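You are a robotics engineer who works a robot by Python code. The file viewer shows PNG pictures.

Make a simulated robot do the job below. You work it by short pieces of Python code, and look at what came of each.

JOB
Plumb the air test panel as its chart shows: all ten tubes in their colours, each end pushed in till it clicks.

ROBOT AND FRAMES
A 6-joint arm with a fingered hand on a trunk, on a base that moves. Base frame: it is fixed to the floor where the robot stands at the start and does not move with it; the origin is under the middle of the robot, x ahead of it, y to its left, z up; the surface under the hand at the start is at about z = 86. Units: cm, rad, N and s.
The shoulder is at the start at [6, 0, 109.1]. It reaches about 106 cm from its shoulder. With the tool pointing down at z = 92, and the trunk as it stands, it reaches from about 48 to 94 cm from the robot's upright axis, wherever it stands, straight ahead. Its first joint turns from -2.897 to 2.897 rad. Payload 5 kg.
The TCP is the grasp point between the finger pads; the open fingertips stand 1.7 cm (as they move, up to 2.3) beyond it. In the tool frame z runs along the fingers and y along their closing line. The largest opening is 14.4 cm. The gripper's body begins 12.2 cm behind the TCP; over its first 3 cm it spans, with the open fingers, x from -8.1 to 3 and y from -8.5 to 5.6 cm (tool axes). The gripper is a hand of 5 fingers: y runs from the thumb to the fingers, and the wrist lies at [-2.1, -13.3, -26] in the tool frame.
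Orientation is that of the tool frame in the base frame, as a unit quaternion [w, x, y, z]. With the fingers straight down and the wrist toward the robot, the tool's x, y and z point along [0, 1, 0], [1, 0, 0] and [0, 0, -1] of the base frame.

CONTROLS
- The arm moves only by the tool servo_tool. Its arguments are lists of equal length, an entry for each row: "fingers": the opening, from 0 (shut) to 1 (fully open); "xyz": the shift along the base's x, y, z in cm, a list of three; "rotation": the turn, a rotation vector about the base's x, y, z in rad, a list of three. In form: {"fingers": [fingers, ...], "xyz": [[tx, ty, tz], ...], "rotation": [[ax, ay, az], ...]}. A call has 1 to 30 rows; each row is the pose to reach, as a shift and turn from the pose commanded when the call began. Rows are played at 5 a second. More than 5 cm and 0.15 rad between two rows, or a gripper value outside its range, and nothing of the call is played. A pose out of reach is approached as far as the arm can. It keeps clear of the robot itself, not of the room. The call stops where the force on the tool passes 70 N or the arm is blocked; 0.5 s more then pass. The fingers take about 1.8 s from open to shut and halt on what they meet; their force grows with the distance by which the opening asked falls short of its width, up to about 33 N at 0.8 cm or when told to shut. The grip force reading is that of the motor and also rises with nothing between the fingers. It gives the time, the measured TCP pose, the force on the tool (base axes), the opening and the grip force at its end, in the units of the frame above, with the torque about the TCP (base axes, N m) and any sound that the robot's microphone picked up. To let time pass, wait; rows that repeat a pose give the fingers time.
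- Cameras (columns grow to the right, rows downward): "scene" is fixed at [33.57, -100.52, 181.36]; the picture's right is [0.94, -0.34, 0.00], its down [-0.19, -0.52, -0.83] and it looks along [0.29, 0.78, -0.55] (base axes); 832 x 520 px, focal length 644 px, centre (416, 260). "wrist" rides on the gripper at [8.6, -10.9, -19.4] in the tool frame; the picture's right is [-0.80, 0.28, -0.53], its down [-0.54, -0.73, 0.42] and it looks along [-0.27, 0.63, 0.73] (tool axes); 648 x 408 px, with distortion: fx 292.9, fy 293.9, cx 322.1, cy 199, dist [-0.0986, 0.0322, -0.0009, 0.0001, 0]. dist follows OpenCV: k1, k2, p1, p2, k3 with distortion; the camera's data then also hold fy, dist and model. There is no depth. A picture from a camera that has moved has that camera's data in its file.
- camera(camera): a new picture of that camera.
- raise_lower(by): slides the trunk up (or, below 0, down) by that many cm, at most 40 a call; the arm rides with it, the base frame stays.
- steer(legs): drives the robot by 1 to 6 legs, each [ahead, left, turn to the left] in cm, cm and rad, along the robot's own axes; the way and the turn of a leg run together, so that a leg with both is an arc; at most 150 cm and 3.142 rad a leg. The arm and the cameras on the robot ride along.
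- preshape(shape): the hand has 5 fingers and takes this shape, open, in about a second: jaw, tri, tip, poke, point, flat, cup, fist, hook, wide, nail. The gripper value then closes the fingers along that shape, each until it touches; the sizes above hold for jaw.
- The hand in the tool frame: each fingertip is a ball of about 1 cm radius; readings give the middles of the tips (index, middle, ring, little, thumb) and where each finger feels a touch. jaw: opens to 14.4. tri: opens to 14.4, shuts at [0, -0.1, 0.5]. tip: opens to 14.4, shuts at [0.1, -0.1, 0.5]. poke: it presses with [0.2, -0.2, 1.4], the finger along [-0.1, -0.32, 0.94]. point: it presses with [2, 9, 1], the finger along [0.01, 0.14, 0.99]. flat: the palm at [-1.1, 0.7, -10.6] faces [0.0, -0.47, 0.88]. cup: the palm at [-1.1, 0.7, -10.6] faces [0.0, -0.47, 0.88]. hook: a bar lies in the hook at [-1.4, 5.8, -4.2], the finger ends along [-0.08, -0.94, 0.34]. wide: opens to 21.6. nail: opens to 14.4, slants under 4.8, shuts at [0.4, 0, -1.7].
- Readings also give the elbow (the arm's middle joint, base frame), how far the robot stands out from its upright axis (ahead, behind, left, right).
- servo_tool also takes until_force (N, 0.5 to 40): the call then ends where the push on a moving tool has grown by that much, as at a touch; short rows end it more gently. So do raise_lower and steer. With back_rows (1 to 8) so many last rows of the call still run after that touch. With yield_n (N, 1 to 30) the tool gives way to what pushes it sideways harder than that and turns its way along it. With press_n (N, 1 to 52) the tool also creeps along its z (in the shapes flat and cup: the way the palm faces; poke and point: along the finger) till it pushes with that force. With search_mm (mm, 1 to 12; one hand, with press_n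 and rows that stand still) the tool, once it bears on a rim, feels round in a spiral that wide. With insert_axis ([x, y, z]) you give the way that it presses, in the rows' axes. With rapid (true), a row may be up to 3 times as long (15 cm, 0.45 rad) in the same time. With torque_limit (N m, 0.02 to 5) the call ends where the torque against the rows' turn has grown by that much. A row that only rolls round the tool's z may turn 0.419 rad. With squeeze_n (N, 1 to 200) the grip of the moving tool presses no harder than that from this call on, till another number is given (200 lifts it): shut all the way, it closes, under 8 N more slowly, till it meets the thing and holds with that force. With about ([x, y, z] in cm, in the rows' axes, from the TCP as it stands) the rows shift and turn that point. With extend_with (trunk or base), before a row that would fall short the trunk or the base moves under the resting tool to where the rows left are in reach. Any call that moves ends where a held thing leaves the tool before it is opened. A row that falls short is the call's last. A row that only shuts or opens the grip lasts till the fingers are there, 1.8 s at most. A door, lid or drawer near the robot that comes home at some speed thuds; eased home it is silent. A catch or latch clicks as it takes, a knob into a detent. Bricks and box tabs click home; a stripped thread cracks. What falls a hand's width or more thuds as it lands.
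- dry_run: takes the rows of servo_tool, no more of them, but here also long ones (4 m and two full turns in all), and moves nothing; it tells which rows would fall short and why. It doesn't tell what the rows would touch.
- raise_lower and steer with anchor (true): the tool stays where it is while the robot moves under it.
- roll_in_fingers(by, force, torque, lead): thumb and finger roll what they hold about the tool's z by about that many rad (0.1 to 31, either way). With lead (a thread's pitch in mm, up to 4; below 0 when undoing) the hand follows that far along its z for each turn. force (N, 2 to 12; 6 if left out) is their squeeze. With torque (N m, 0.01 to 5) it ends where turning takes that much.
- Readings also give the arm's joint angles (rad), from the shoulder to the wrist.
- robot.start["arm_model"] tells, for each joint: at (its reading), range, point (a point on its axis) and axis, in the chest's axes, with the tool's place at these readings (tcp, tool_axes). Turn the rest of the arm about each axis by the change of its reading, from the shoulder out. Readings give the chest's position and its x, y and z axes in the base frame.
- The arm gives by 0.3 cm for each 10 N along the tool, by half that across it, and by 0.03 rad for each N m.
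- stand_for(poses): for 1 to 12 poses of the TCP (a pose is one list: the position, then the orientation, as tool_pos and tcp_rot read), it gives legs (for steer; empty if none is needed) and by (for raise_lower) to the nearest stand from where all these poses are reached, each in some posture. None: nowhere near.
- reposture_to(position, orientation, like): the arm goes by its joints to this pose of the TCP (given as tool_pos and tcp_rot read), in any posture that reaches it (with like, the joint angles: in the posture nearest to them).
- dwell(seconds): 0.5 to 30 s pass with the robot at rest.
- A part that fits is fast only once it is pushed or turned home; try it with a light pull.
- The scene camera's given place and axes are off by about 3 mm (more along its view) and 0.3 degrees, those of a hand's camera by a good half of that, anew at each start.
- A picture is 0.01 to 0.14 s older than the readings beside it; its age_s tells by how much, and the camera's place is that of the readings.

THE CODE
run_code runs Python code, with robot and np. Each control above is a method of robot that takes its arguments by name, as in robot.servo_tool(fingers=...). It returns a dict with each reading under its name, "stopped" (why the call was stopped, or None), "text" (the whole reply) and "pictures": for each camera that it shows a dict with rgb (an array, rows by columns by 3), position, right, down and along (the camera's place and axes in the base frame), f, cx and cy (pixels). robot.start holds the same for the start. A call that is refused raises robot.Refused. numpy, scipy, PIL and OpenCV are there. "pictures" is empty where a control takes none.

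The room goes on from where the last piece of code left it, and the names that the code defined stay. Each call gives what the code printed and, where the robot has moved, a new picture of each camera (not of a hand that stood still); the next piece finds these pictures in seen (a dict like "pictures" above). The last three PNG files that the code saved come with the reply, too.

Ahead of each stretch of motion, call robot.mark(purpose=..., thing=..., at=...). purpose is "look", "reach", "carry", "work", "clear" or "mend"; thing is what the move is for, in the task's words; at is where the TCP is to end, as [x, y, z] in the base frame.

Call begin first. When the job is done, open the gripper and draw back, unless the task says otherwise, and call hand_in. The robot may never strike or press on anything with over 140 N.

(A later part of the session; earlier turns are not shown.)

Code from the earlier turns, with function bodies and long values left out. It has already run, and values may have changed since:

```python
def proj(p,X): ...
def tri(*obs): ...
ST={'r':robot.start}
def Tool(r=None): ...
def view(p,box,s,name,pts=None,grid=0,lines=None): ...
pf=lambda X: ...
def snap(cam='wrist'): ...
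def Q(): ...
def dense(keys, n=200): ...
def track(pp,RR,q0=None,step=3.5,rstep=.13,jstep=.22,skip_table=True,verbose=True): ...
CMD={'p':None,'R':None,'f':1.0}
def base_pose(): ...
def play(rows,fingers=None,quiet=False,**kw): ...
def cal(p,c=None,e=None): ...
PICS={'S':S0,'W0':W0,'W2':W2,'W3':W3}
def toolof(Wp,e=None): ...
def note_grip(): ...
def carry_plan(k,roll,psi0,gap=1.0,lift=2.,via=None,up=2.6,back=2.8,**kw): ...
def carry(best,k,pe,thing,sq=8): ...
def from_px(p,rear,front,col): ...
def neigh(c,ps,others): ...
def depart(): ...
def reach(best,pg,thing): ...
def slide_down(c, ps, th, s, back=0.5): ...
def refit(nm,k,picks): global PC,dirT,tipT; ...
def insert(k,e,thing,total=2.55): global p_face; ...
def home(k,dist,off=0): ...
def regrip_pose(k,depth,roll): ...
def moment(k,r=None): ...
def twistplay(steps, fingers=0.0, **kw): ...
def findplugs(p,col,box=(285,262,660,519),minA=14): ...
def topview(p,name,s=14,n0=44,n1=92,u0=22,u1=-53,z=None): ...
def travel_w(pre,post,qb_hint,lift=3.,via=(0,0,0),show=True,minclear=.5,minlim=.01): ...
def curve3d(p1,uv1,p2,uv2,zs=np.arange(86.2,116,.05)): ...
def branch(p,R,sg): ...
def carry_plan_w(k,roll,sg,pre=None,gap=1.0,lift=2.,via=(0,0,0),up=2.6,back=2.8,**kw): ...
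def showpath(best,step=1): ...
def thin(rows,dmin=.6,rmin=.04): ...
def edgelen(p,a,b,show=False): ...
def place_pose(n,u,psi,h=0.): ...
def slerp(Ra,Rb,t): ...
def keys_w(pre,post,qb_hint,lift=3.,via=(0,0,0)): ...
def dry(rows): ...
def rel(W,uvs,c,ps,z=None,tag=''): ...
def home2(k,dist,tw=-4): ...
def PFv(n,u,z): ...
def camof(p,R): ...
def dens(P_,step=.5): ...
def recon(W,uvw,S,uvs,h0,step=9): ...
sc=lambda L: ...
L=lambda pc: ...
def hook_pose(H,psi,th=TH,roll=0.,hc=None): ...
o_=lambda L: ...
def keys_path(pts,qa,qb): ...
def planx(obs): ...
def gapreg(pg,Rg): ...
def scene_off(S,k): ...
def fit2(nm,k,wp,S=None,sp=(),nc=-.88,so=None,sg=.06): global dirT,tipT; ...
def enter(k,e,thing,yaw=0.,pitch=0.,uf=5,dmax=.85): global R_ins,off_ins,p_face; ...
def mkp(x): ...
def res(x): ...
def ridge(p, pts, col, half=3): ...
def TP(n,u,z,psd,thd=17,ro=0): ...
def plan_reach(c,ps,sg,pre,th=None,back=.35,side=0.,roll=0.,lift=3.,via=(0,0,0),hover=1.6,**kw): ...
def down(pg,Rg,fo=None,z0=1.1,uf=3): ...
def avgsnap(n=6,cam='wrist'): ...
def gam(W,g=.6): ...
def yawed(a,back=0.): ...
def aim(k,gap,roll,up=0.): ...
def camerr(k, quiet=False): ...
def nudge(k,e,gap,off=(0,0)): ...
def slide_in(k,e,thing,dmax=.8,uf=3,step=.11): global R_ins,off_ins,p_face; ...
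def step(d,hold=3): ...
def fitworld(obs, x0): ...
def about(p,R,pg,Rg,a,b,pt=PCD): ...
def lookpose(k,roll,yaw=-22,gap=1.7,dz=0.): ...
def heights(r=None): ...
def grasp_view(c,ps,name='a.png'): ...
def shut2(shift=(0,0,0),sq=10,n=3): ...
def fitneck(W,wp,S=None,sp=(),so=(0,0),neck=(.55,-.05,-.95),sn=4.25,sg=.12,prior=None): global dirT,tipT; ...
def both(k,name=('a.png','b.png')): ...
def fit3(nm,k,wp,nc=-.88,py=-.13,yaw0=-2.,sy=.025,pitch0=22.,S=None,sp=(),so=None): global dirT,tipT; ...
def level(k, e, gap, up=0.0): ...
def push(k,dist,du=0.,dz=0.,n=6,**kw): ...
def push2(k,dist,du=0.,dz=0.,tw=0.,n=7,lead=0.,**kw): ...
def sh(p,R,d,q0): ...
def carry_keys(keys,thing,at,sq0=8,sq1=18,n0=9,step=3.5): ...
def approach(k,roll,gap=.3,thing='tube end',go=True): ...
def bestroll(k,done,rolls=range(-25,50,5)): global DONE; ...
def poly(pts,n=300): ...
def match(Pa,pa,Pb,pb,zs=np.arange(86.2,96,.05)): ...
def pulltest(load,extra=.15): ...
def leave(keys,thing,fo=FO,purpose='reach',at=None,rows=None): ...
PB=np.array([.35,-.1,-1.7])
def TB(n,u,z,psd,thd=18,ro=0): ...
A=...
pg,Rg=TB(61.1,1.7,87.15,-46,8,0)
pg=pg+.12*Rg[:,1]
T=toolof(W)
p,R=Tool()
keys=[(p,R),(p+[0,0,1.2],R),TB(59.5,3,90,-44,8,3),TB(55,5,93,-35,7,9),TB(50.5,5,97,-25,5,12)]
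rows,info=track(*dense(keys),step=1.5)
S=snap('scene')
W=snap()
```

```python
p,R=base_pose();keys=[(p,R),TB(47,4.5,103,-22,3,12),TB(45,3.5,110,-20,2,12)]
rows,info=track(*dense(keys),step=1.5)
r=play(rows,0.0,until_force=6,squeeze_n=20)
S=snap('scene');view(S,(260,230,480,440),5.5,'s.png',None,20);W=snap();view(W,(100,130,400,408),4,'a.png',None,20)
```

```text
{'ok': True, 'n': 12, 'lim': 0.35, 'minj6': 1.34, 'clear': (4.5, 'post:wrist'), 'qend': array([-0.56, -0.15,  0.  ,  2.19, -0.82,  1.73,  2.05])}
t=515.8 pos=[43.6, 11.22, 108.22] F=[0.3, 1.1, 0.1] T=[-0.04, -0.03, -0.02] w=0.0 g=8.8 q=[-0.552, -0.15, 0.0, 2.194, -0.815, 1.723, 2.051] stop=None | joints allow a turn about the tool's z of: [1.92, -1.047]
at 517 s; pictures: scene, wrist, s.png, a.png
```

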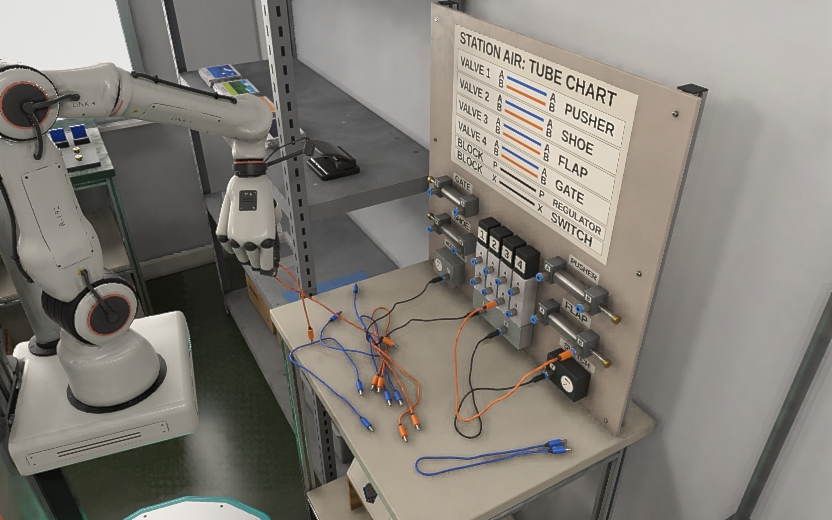

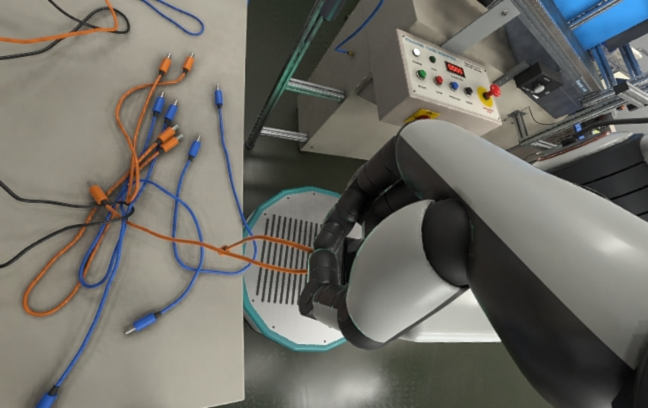

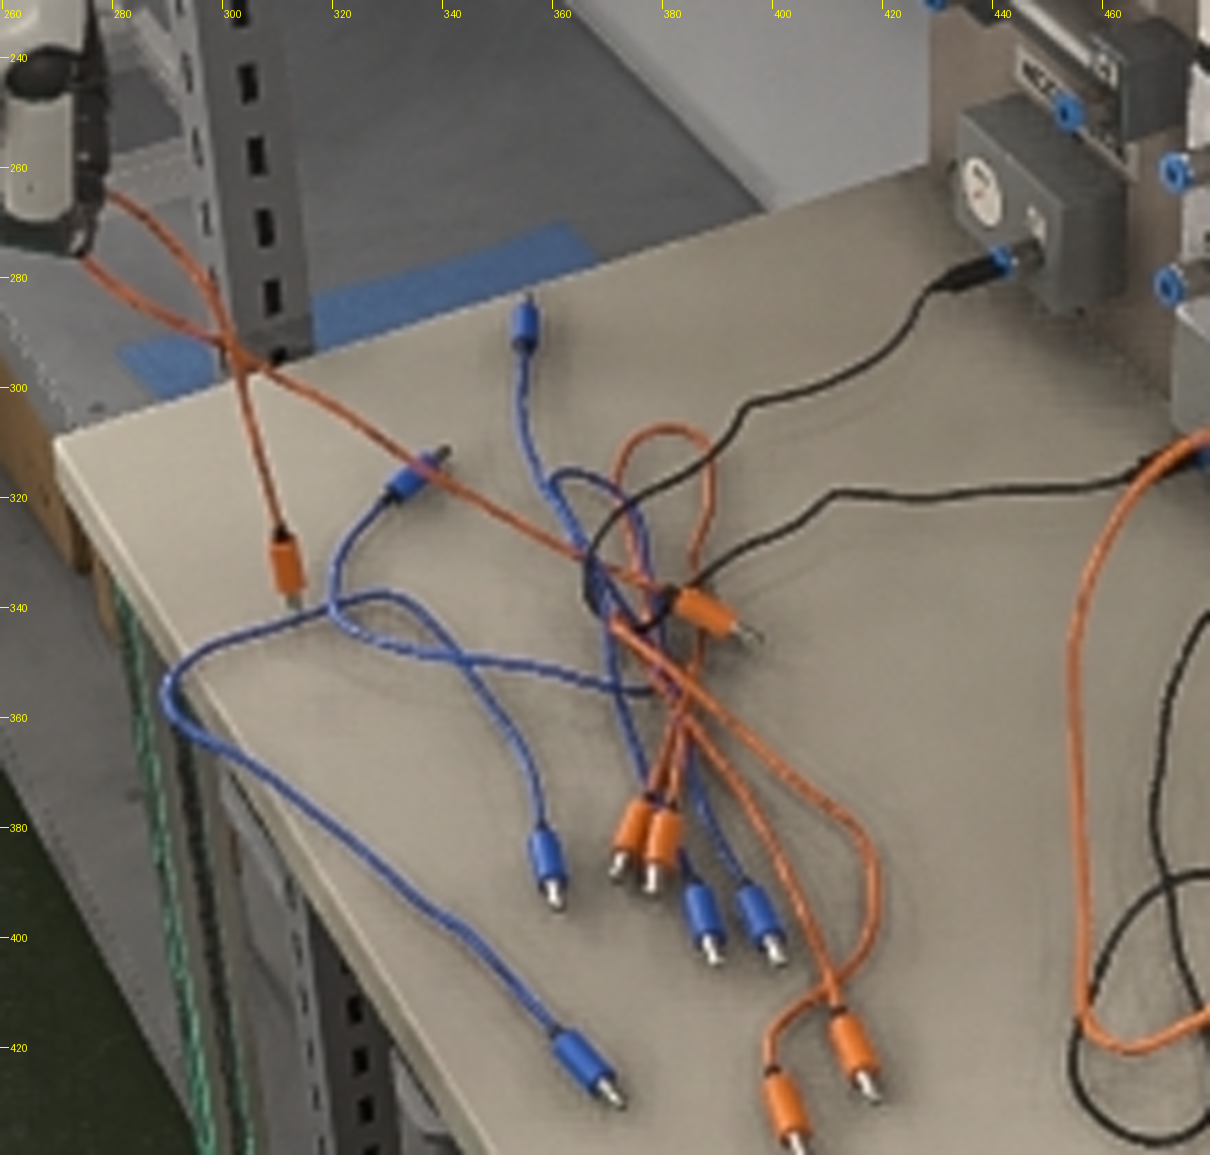

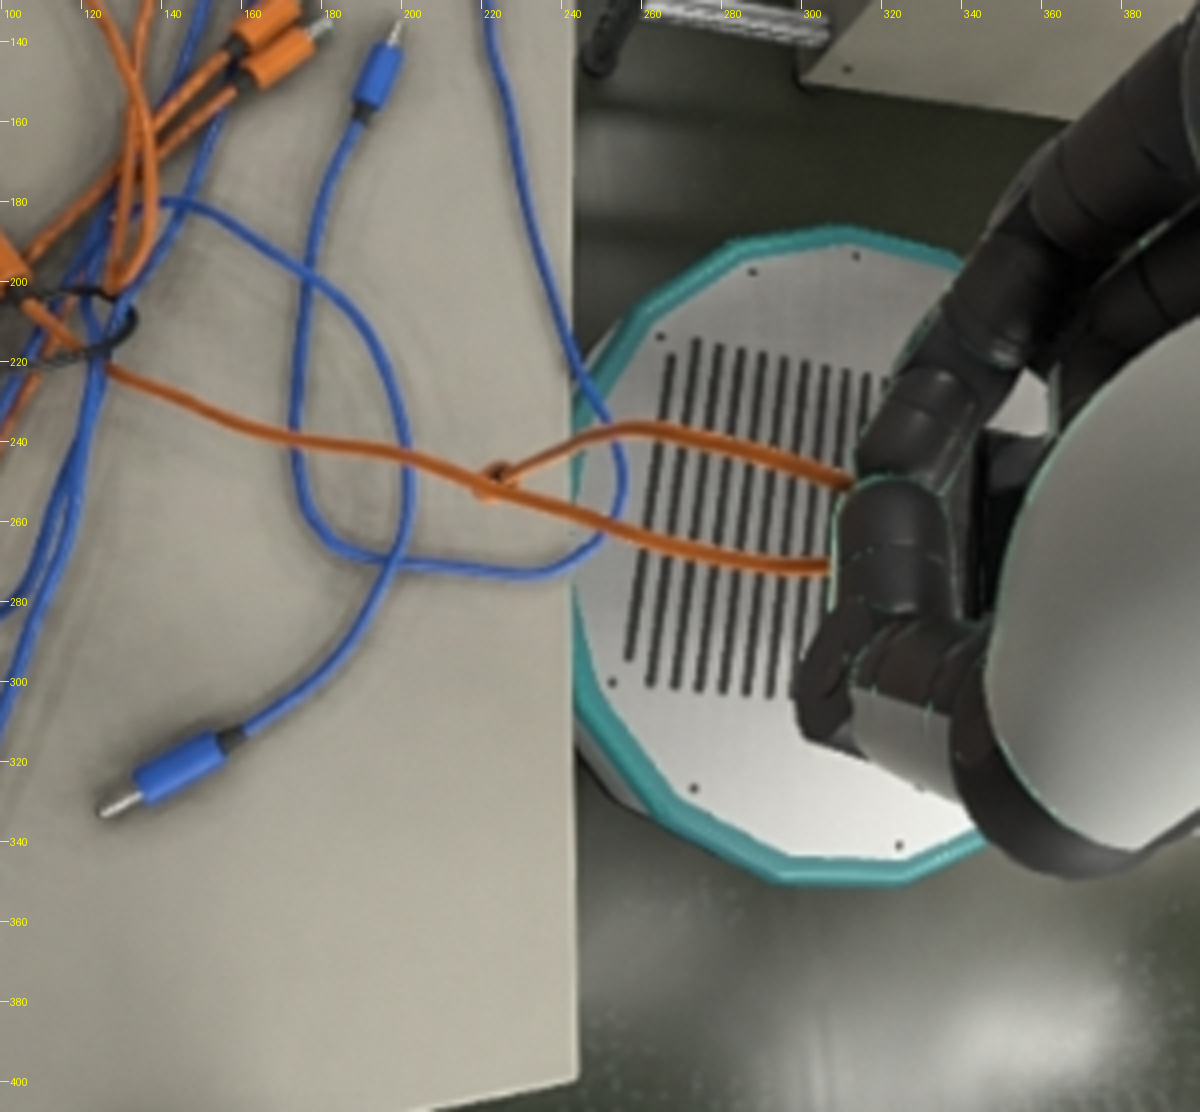

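```python
p,R=base_pose();keys=[(p,R),TB(45,3.5,117,-20,2,12),TB(46,3.5,124,-20,2,12)]
rows,info=track(*dense(keys),step=1.5)
r=play(rows,0.0,until_force=6)
S=snap('scene');view(S,(260,200,480,440),5,'s.png',None,20);W=snap();view(W,(80,130,380,408),4,'a.png',None,20)
```

```text
{'ok': True, 'n': 12, 'lim': 0.37, 'minj6': 1.72, 'clear': (8.7, 'post:wrist'), 'qend': array([-0.54, -0.2 ,  0.  ,  1.9 , -1.08,  2.21,  1.69])}
t=519.4 pos=[43.39, 11.12, 113.2] F=[0.3, 0.5, -0.1] T=[0.02, 0.02, 0.04] w=0.0 g=20.1 q=[-0.552, -0.197, 0.0, 2.112, -0.89, 1.892, 1.936] stop=stopped in row 5: the force on the tool changed by as much as was asked; the commanded pose now lies on the row's line, as far along as the tool got | joints allow a turn about the tool's z of: [1.92, -1.396] | stopped in row 5: the force on the tool changed by as much as was asked; the commanded pose now lies on the row's line, as far along as the tool got
at 520 s; pictures: scene, wrist, s.png, a.png
```

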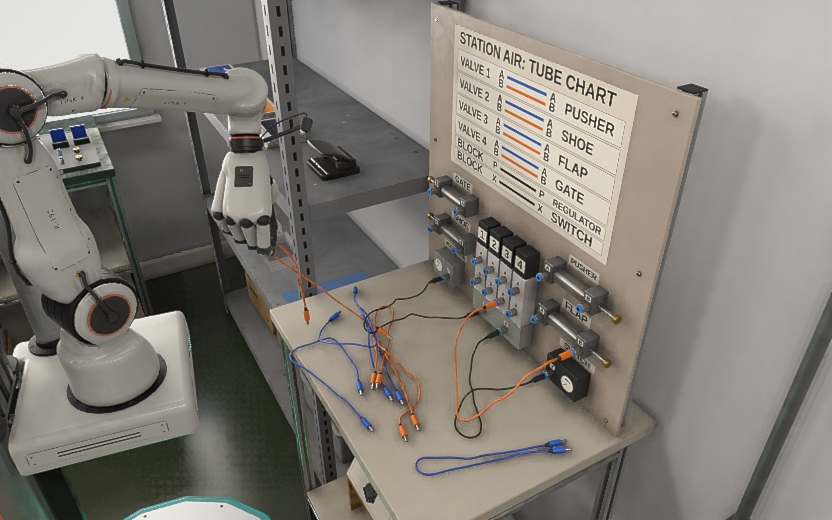

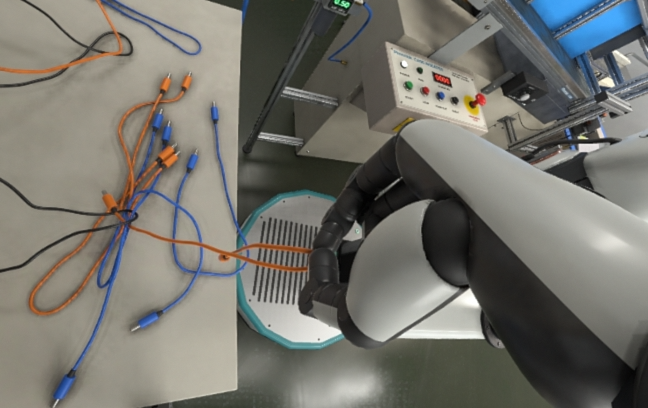

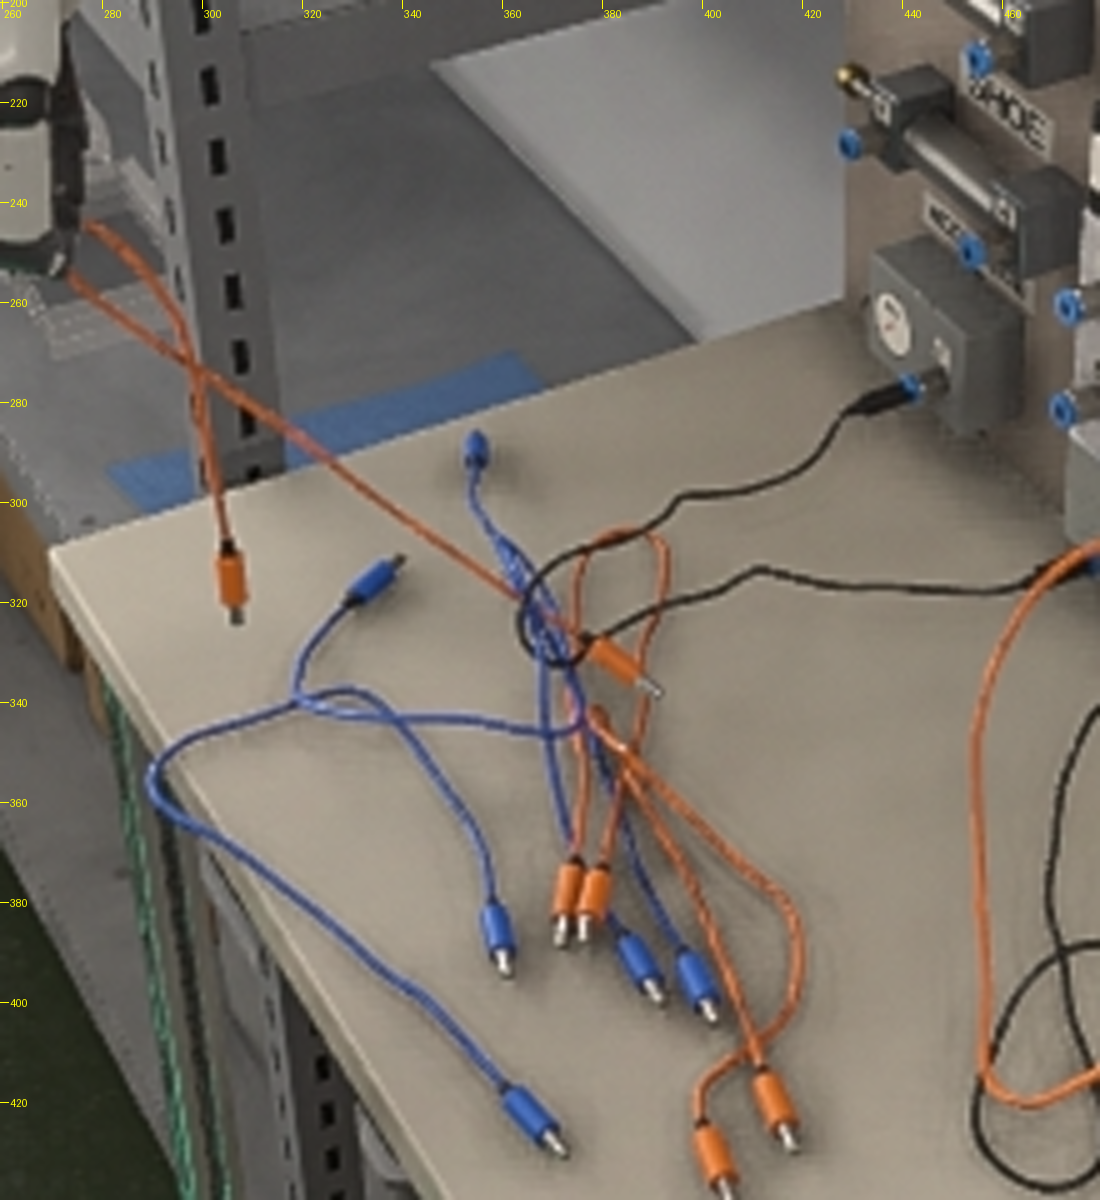

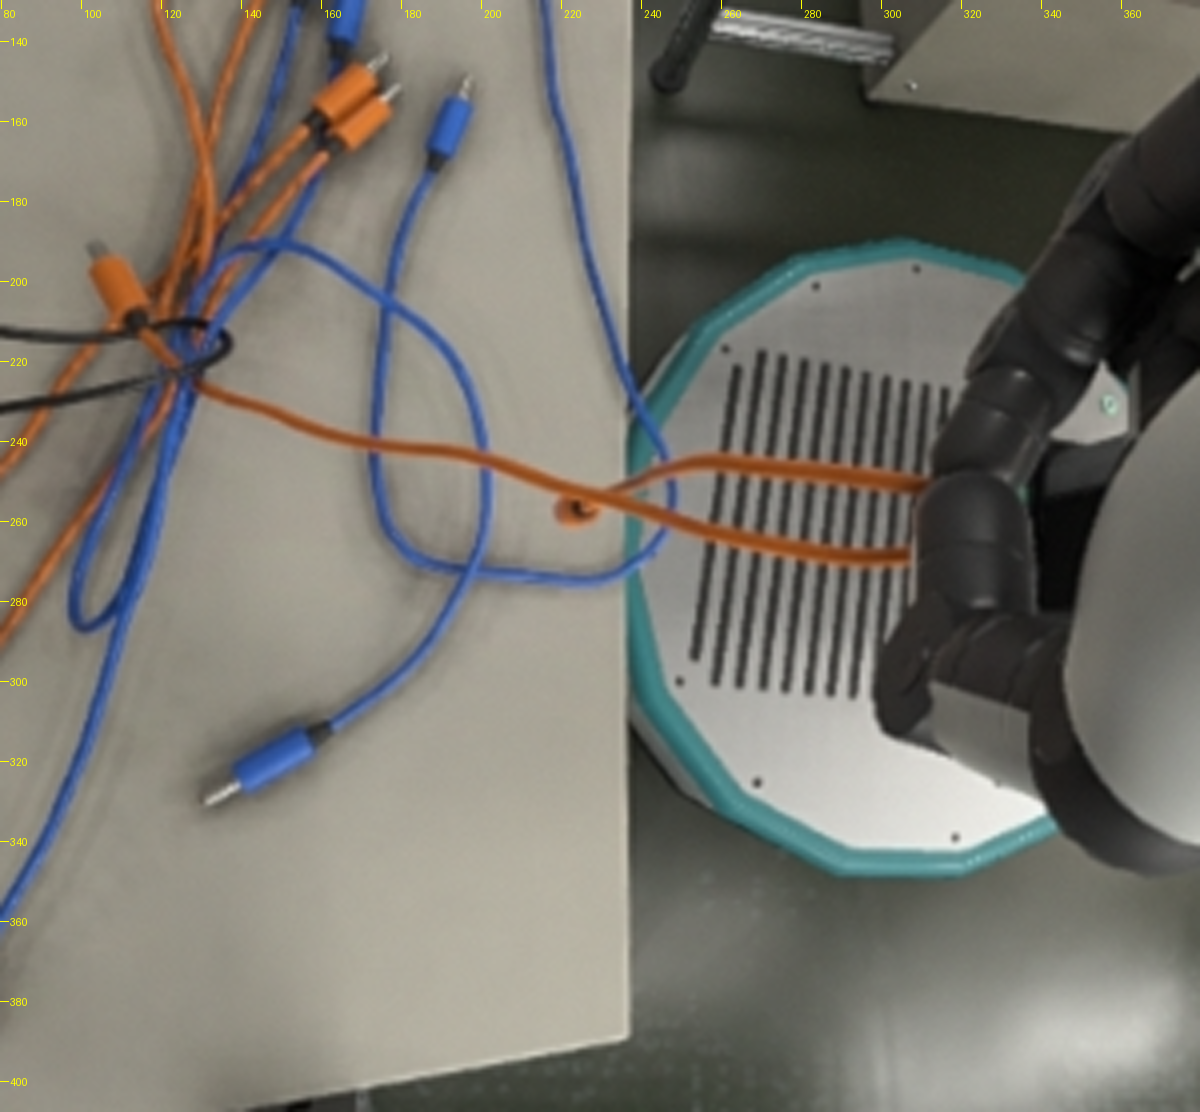

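```python
print(ST['r']['fingertips'])
p,R=Tool();CMD['p']=None;keys=[(p,R),TB(45.5,3.3,120,-20,2,12),TB(46.5,3,125,-20,2,12)]
rows,info=track(*dense(keys),step=1.5)
r=play(rows,0.0,until_force=8,squeeze_n=15);print(r['fingertips'])
S=snap('scene');view(S,(260,180,480,440),4.6,'s.png',None,20);W=snap();view(W,(80,130,380,408),4,'a.png',None,20)
```

```text
[[0.61, 0.56, -1.54], [-1.19, -0.35, -8.46], [-3.66, -0.62, -9.34], [-5.16, -0.79, -9.98], [0.39, -0.98, -1.73]]
{'ok': True, 'n': 9, 'lim': 0.45, 'minj6': 1.89, 'clear': (8.7, 'post:wrist'), 'qend': array([-0.53, -0.19,  0.  ,  1.87, -1.1 ,  2.23,  1.65])}
t=525.2 pos=[45.12, 10.79, 123.17] F=[0.7, 0.7, -1.2] T=[-0.01, 0.03, 0.01] w=0.0 g=15.3 q=[-0.527, -0.19, 0.0, 1.861, -1.112, 2.248, 1.639] stop=None | joints allow a turn about the tool's z of: [1.92, -1.396]
[[0.91, 0.75, -1.53], [-1.19, -0.35, -8.46], [-3.66, -0.62, -9.34], [-5.16, -0.79, -9.98], [0.55, -0.95, -1.68]]
at 525 s; pictures: scene, wrist, s.png, a.png
```

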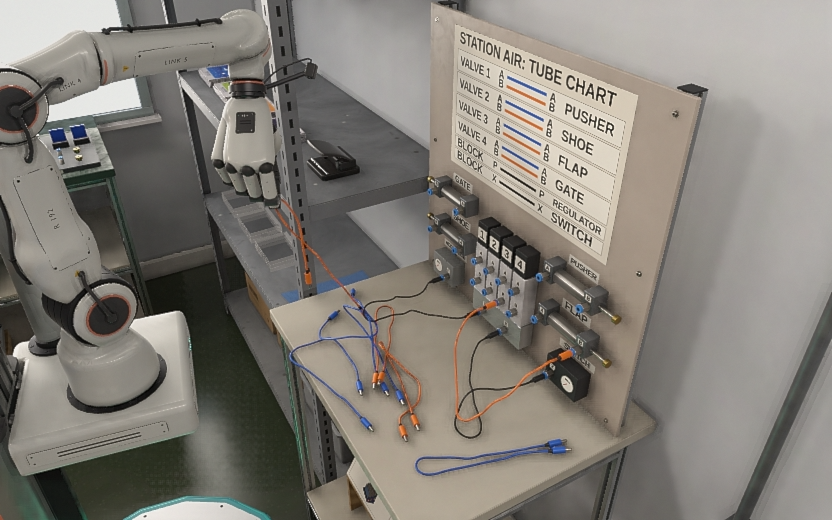

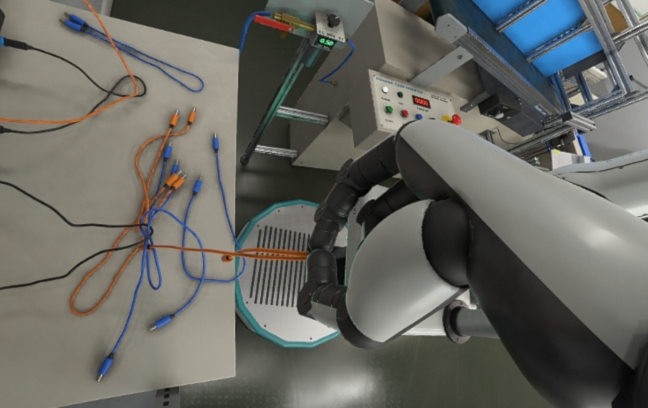

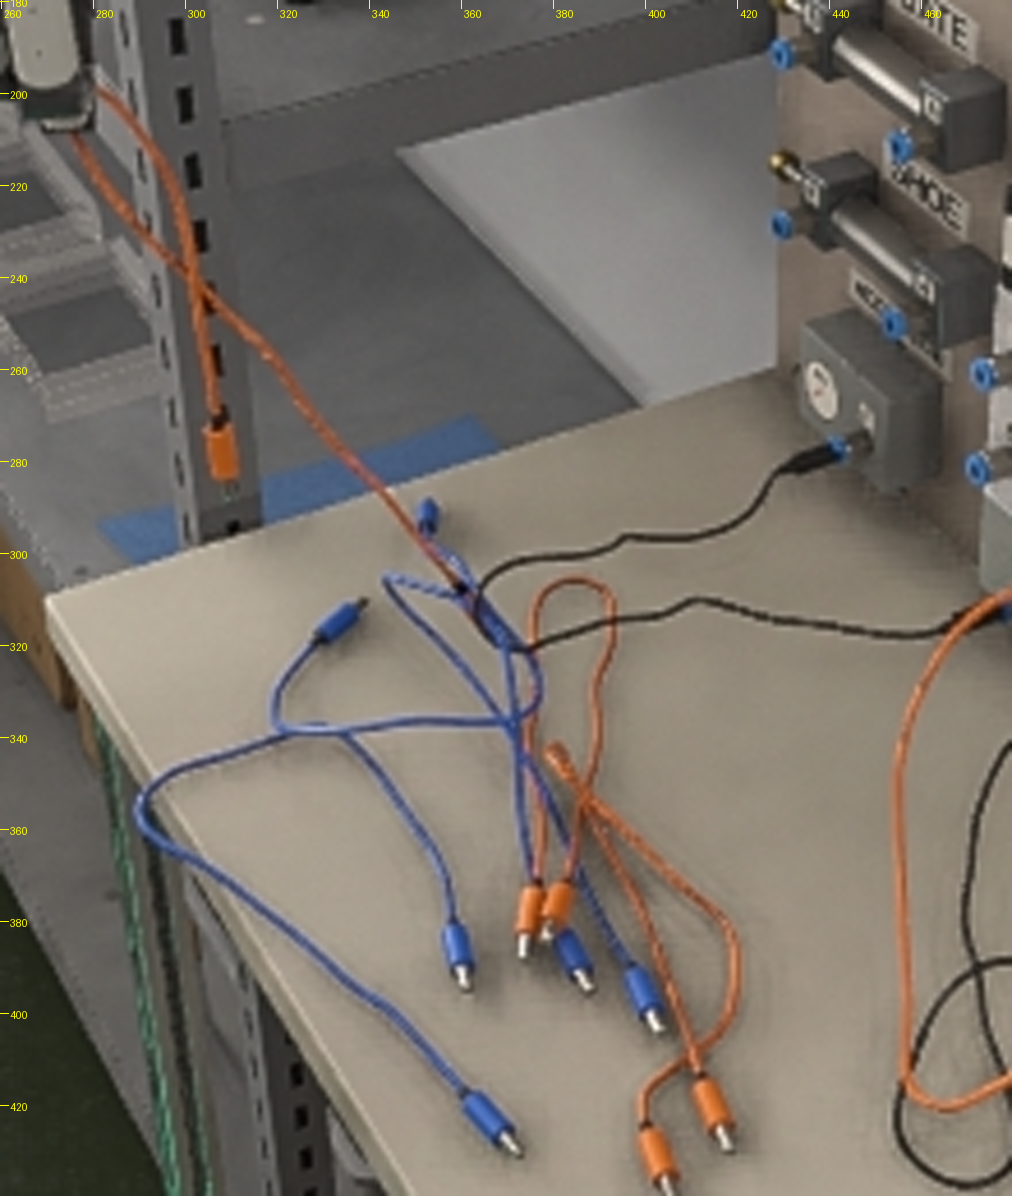

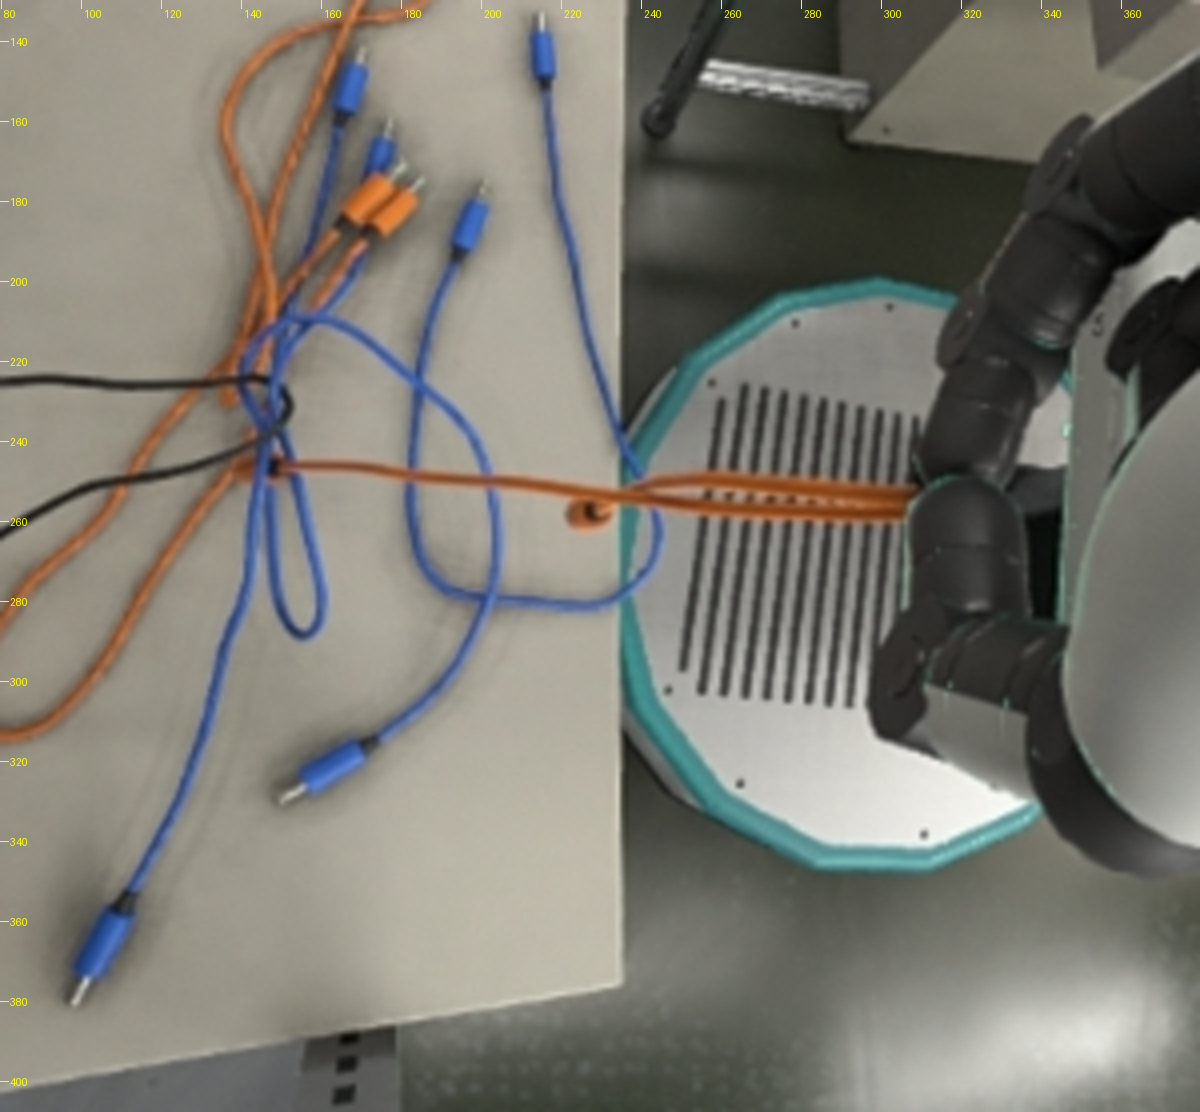

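```python
p,R=base_pose();keys=[(p,R),TB(46.5,3,128,-20,2,12),TB(47,3,131,-20,2,12)]
rows,info=track(*dense(keys),step=1.5)
r=play(rows,0.0,until_force=8,squeeze_n=10);print(r['fingertips'])
S=snap('scene');view(S,(260,150,480,440),4.2,'s.png',None,20);W=snap();view(W,(80,130,380,408),4,'a.png',None,20)
```

```text
{'ok': True, 'n': 7, 'lim': 0.38, 'minj6': 2.23, 'clear': (8.4, 'post:wrist'), 'qend': array([-0.52, -0.17,  0.  ,  1.7 , -1.29,  2.48,  1.42])}
t=528.2 pos=[45.55, 10.75, 129.2] F=[0.4, -0.4, -0.2] T=[0.02, 0.0, 0.01] w=0.0 g=5.1 q=[-0.52, -0.169, 0.0, 1.693, -1.302, 2.498, 1.408] stop=None | joints allow a turn about the tool's z of: [0.524, -1.571]
[[0.55, 0.72, -1.48], [-1.23, -0.45, -8.13], [-3.51, -0.72, -9.04], [-5.26, -0.96, -9.75], [0.22, -1.06, -1.67]]
at 529 s; pictures: scene, wrist, s.png, a.png
```

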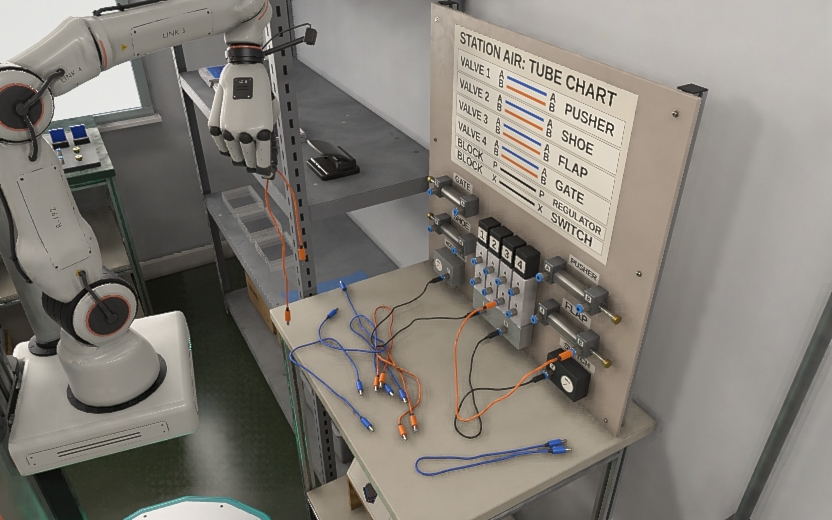

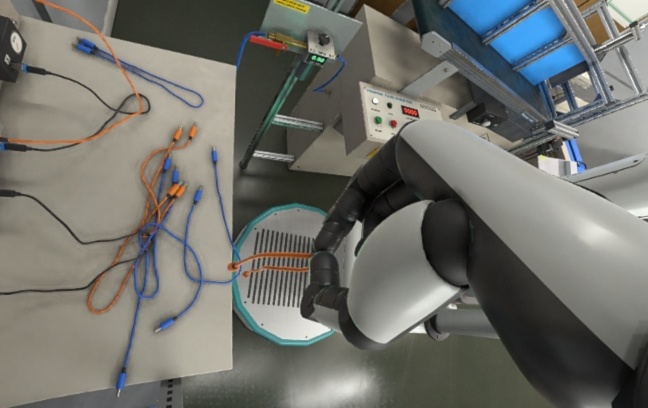

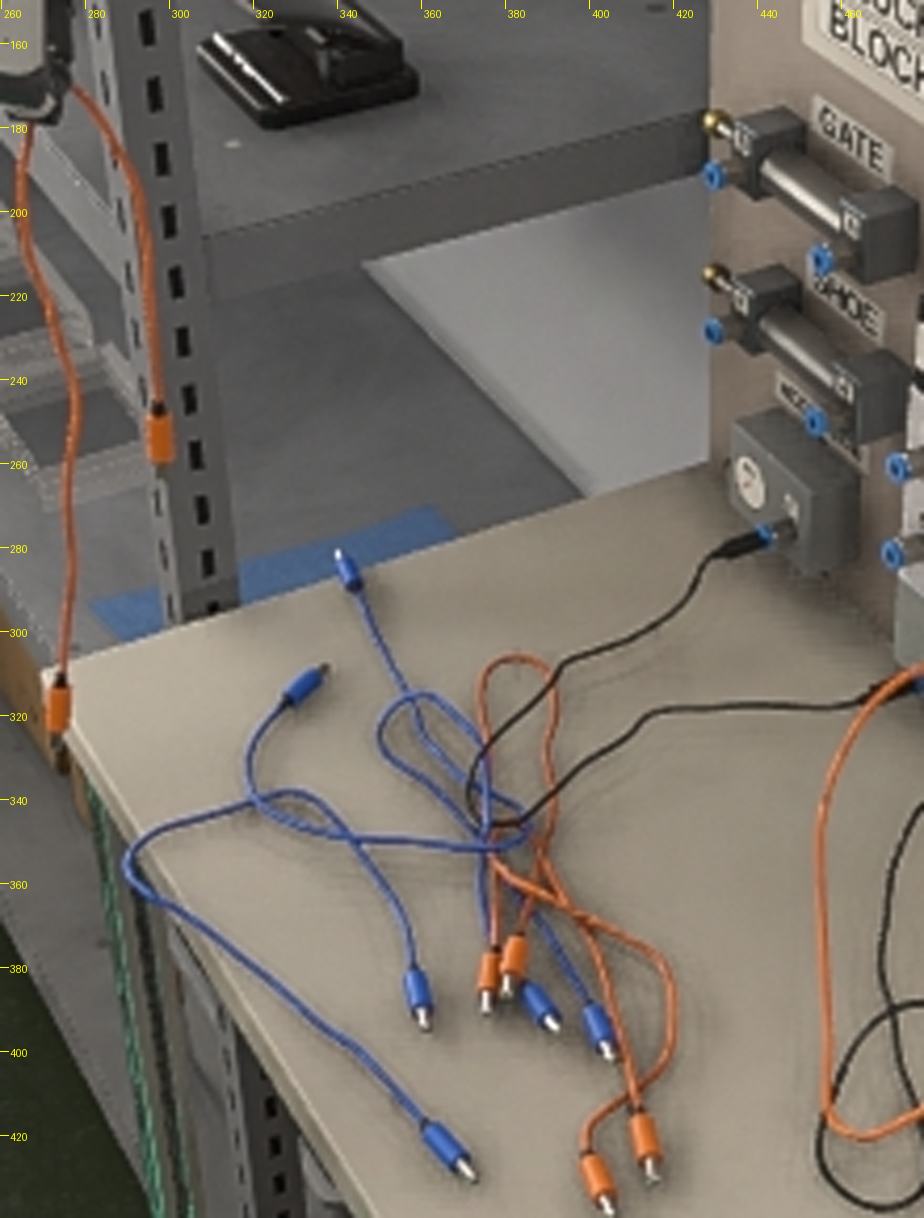

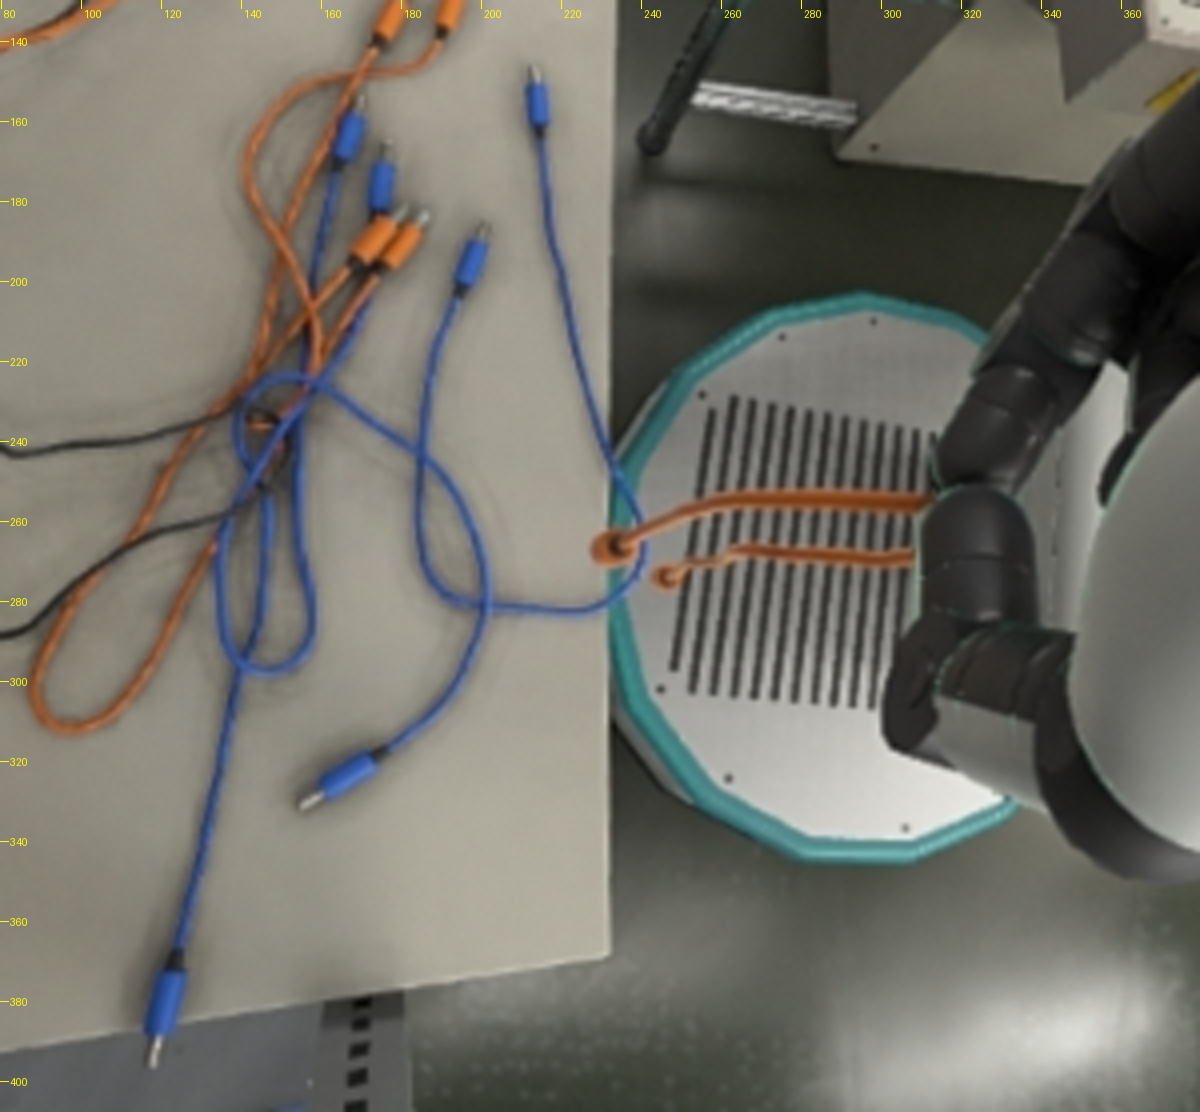

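```python
S=snap('scene');W=snap();PICS['s3']=S;topview(S,'t.png');view(S,(255,235,325,340),8,'b.png',None,10);view(W,(205,235,275,300),10,'a.png',None,10);T=toolof(W);print(pf(T[0]+T[1]@PB))
```

```text
[ 46.93   2.79 130.88]
at 531 s; pictures: t.png, b.png, a.png
```

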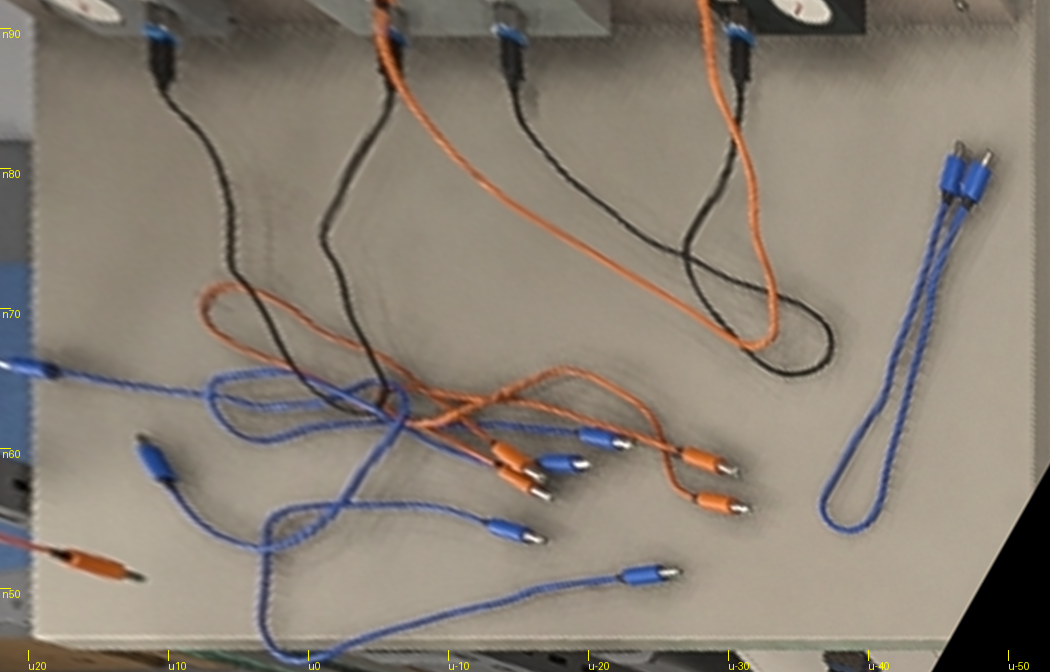

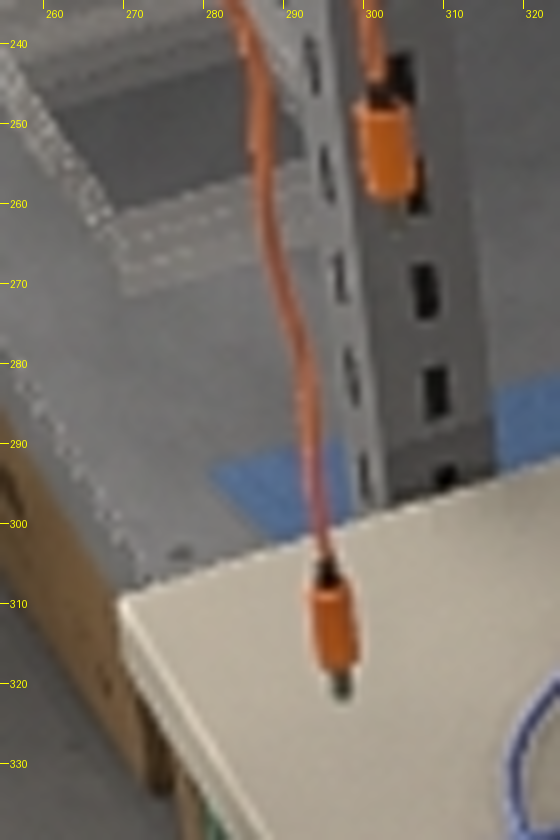

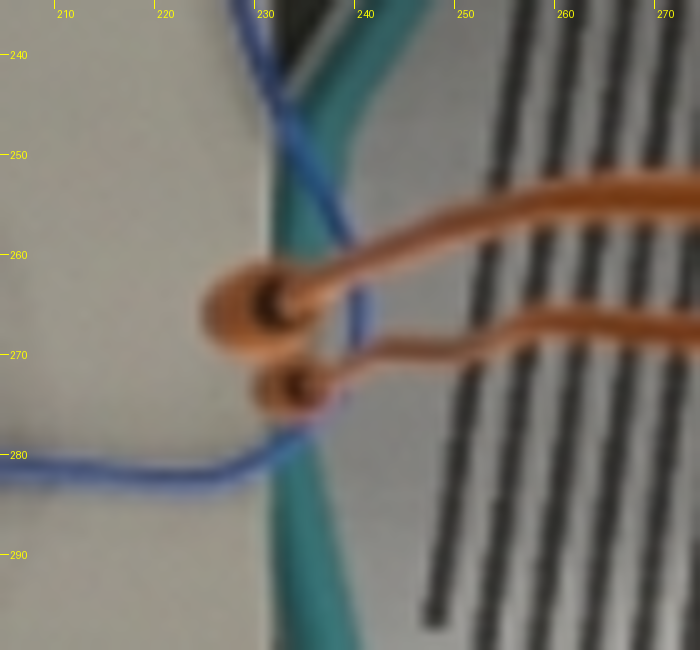

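```python
for a,b in (((302.5,253),(229.5,266)),((296,313),(233,273.5)),((285,315),(238,273.5))):
    X,e=tri((cal(S),a),(cal(W),b));print(pf(X),e)
p,R=base_pose();keys=[(p,R),TB(55,-2,130,-15,6,12),TB(68,-11,128,-5,14,12),TB(74.5,-14.5,125.5,0,18,12)]
rows,info=track(*dense(keys),step=2.5)
```

```text
[ 50.78   2.09 110.94] [0.08, 0.08]
[47.9   2.39 96.5 ] [0.05, 0.05]
[46.3   2.68 96.35] [0.78, 0.78]
{'ok': True, 'n': 16, 'lim': 0.38, 'minj6': 1.56, 'clear': (8.4, 'post:wrist'), 'qend': array([-0.12,  0.27,  0.  ,  1.38, -0.95,  1.56,  1.45])}
at 531 s; pictures: none, as the robot has not moved
```

```python
keys=[(p,R),TB(54,-2,131,-20,3,12),TB(66,-10,130.5,-18,5,12),TB(73.5,-14.5,127.5,-15,6,12),TB(75,-15,124.3,-15,6,12),TB(73.5,-14.3,121.8,-15,6,12),TB(68,-11.7,118,-15,5,12),TB(59,-8,114,-15,4,12),TB(51,-4.5,110.5,-15,3,12)]
rows,info=track(*dense(keys,400),step=2.2)
robot.mark(purpose='carry',thing='orange tube',at=TB(50,-20,88.5,-15,5,5)[0].tolist())
r=play(rows,0.0);print(r['fingertips'])
S=snap('scene');view(S,(280,260,500,440),5.5,'s.png',None,20);W=snap();view(W,(80,130,380,408),4,'a.png',None,20)
```

```text
{'ok': True, 'n': 33, 'lim': 0.38, 'minj6': 1.6, 'clear': (5.3, 'panel:cam'), 'qend': array([-0.32, -0.08,  0.  ,  2.11, -0.87,  1.6 ,  1.84])}
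t=535.7 pos=[75.87, -2.21, 123.92] F=[-0.9, -0.1, -0.4] T=[0.03, 0.02, 0.03] w=0.0 g=4.1 q=[-0.108, 0.527, 0.0, 0.963, -1.183, 2.131, 1.196] stop=None | joints allow a turn about the tool's z of: [0.349, -3.665]
t=540.2 pos=[50.8, 4.17, 108.74] F=[-0.2, -0.1, -0.3] T=[0.0, 0.01, -0.02] w=0.0 g=4.1 q=[-0.326, -0.079, 0.0, 2.112, -0.876, 1.604, 1.836] stop=None | joints allow a turn about the tool's z of: [2.094, -1.222]
[[0.48, 0.74, -1.56], [-1.23, -0.45, -8.13], [-3.59, -0.73, -9.05], [-5.26, -0.96, -9.75], [0.22, -1.06, -1.67]]
at 541 s; pictures: scene, wrist, s.png, a.png
```

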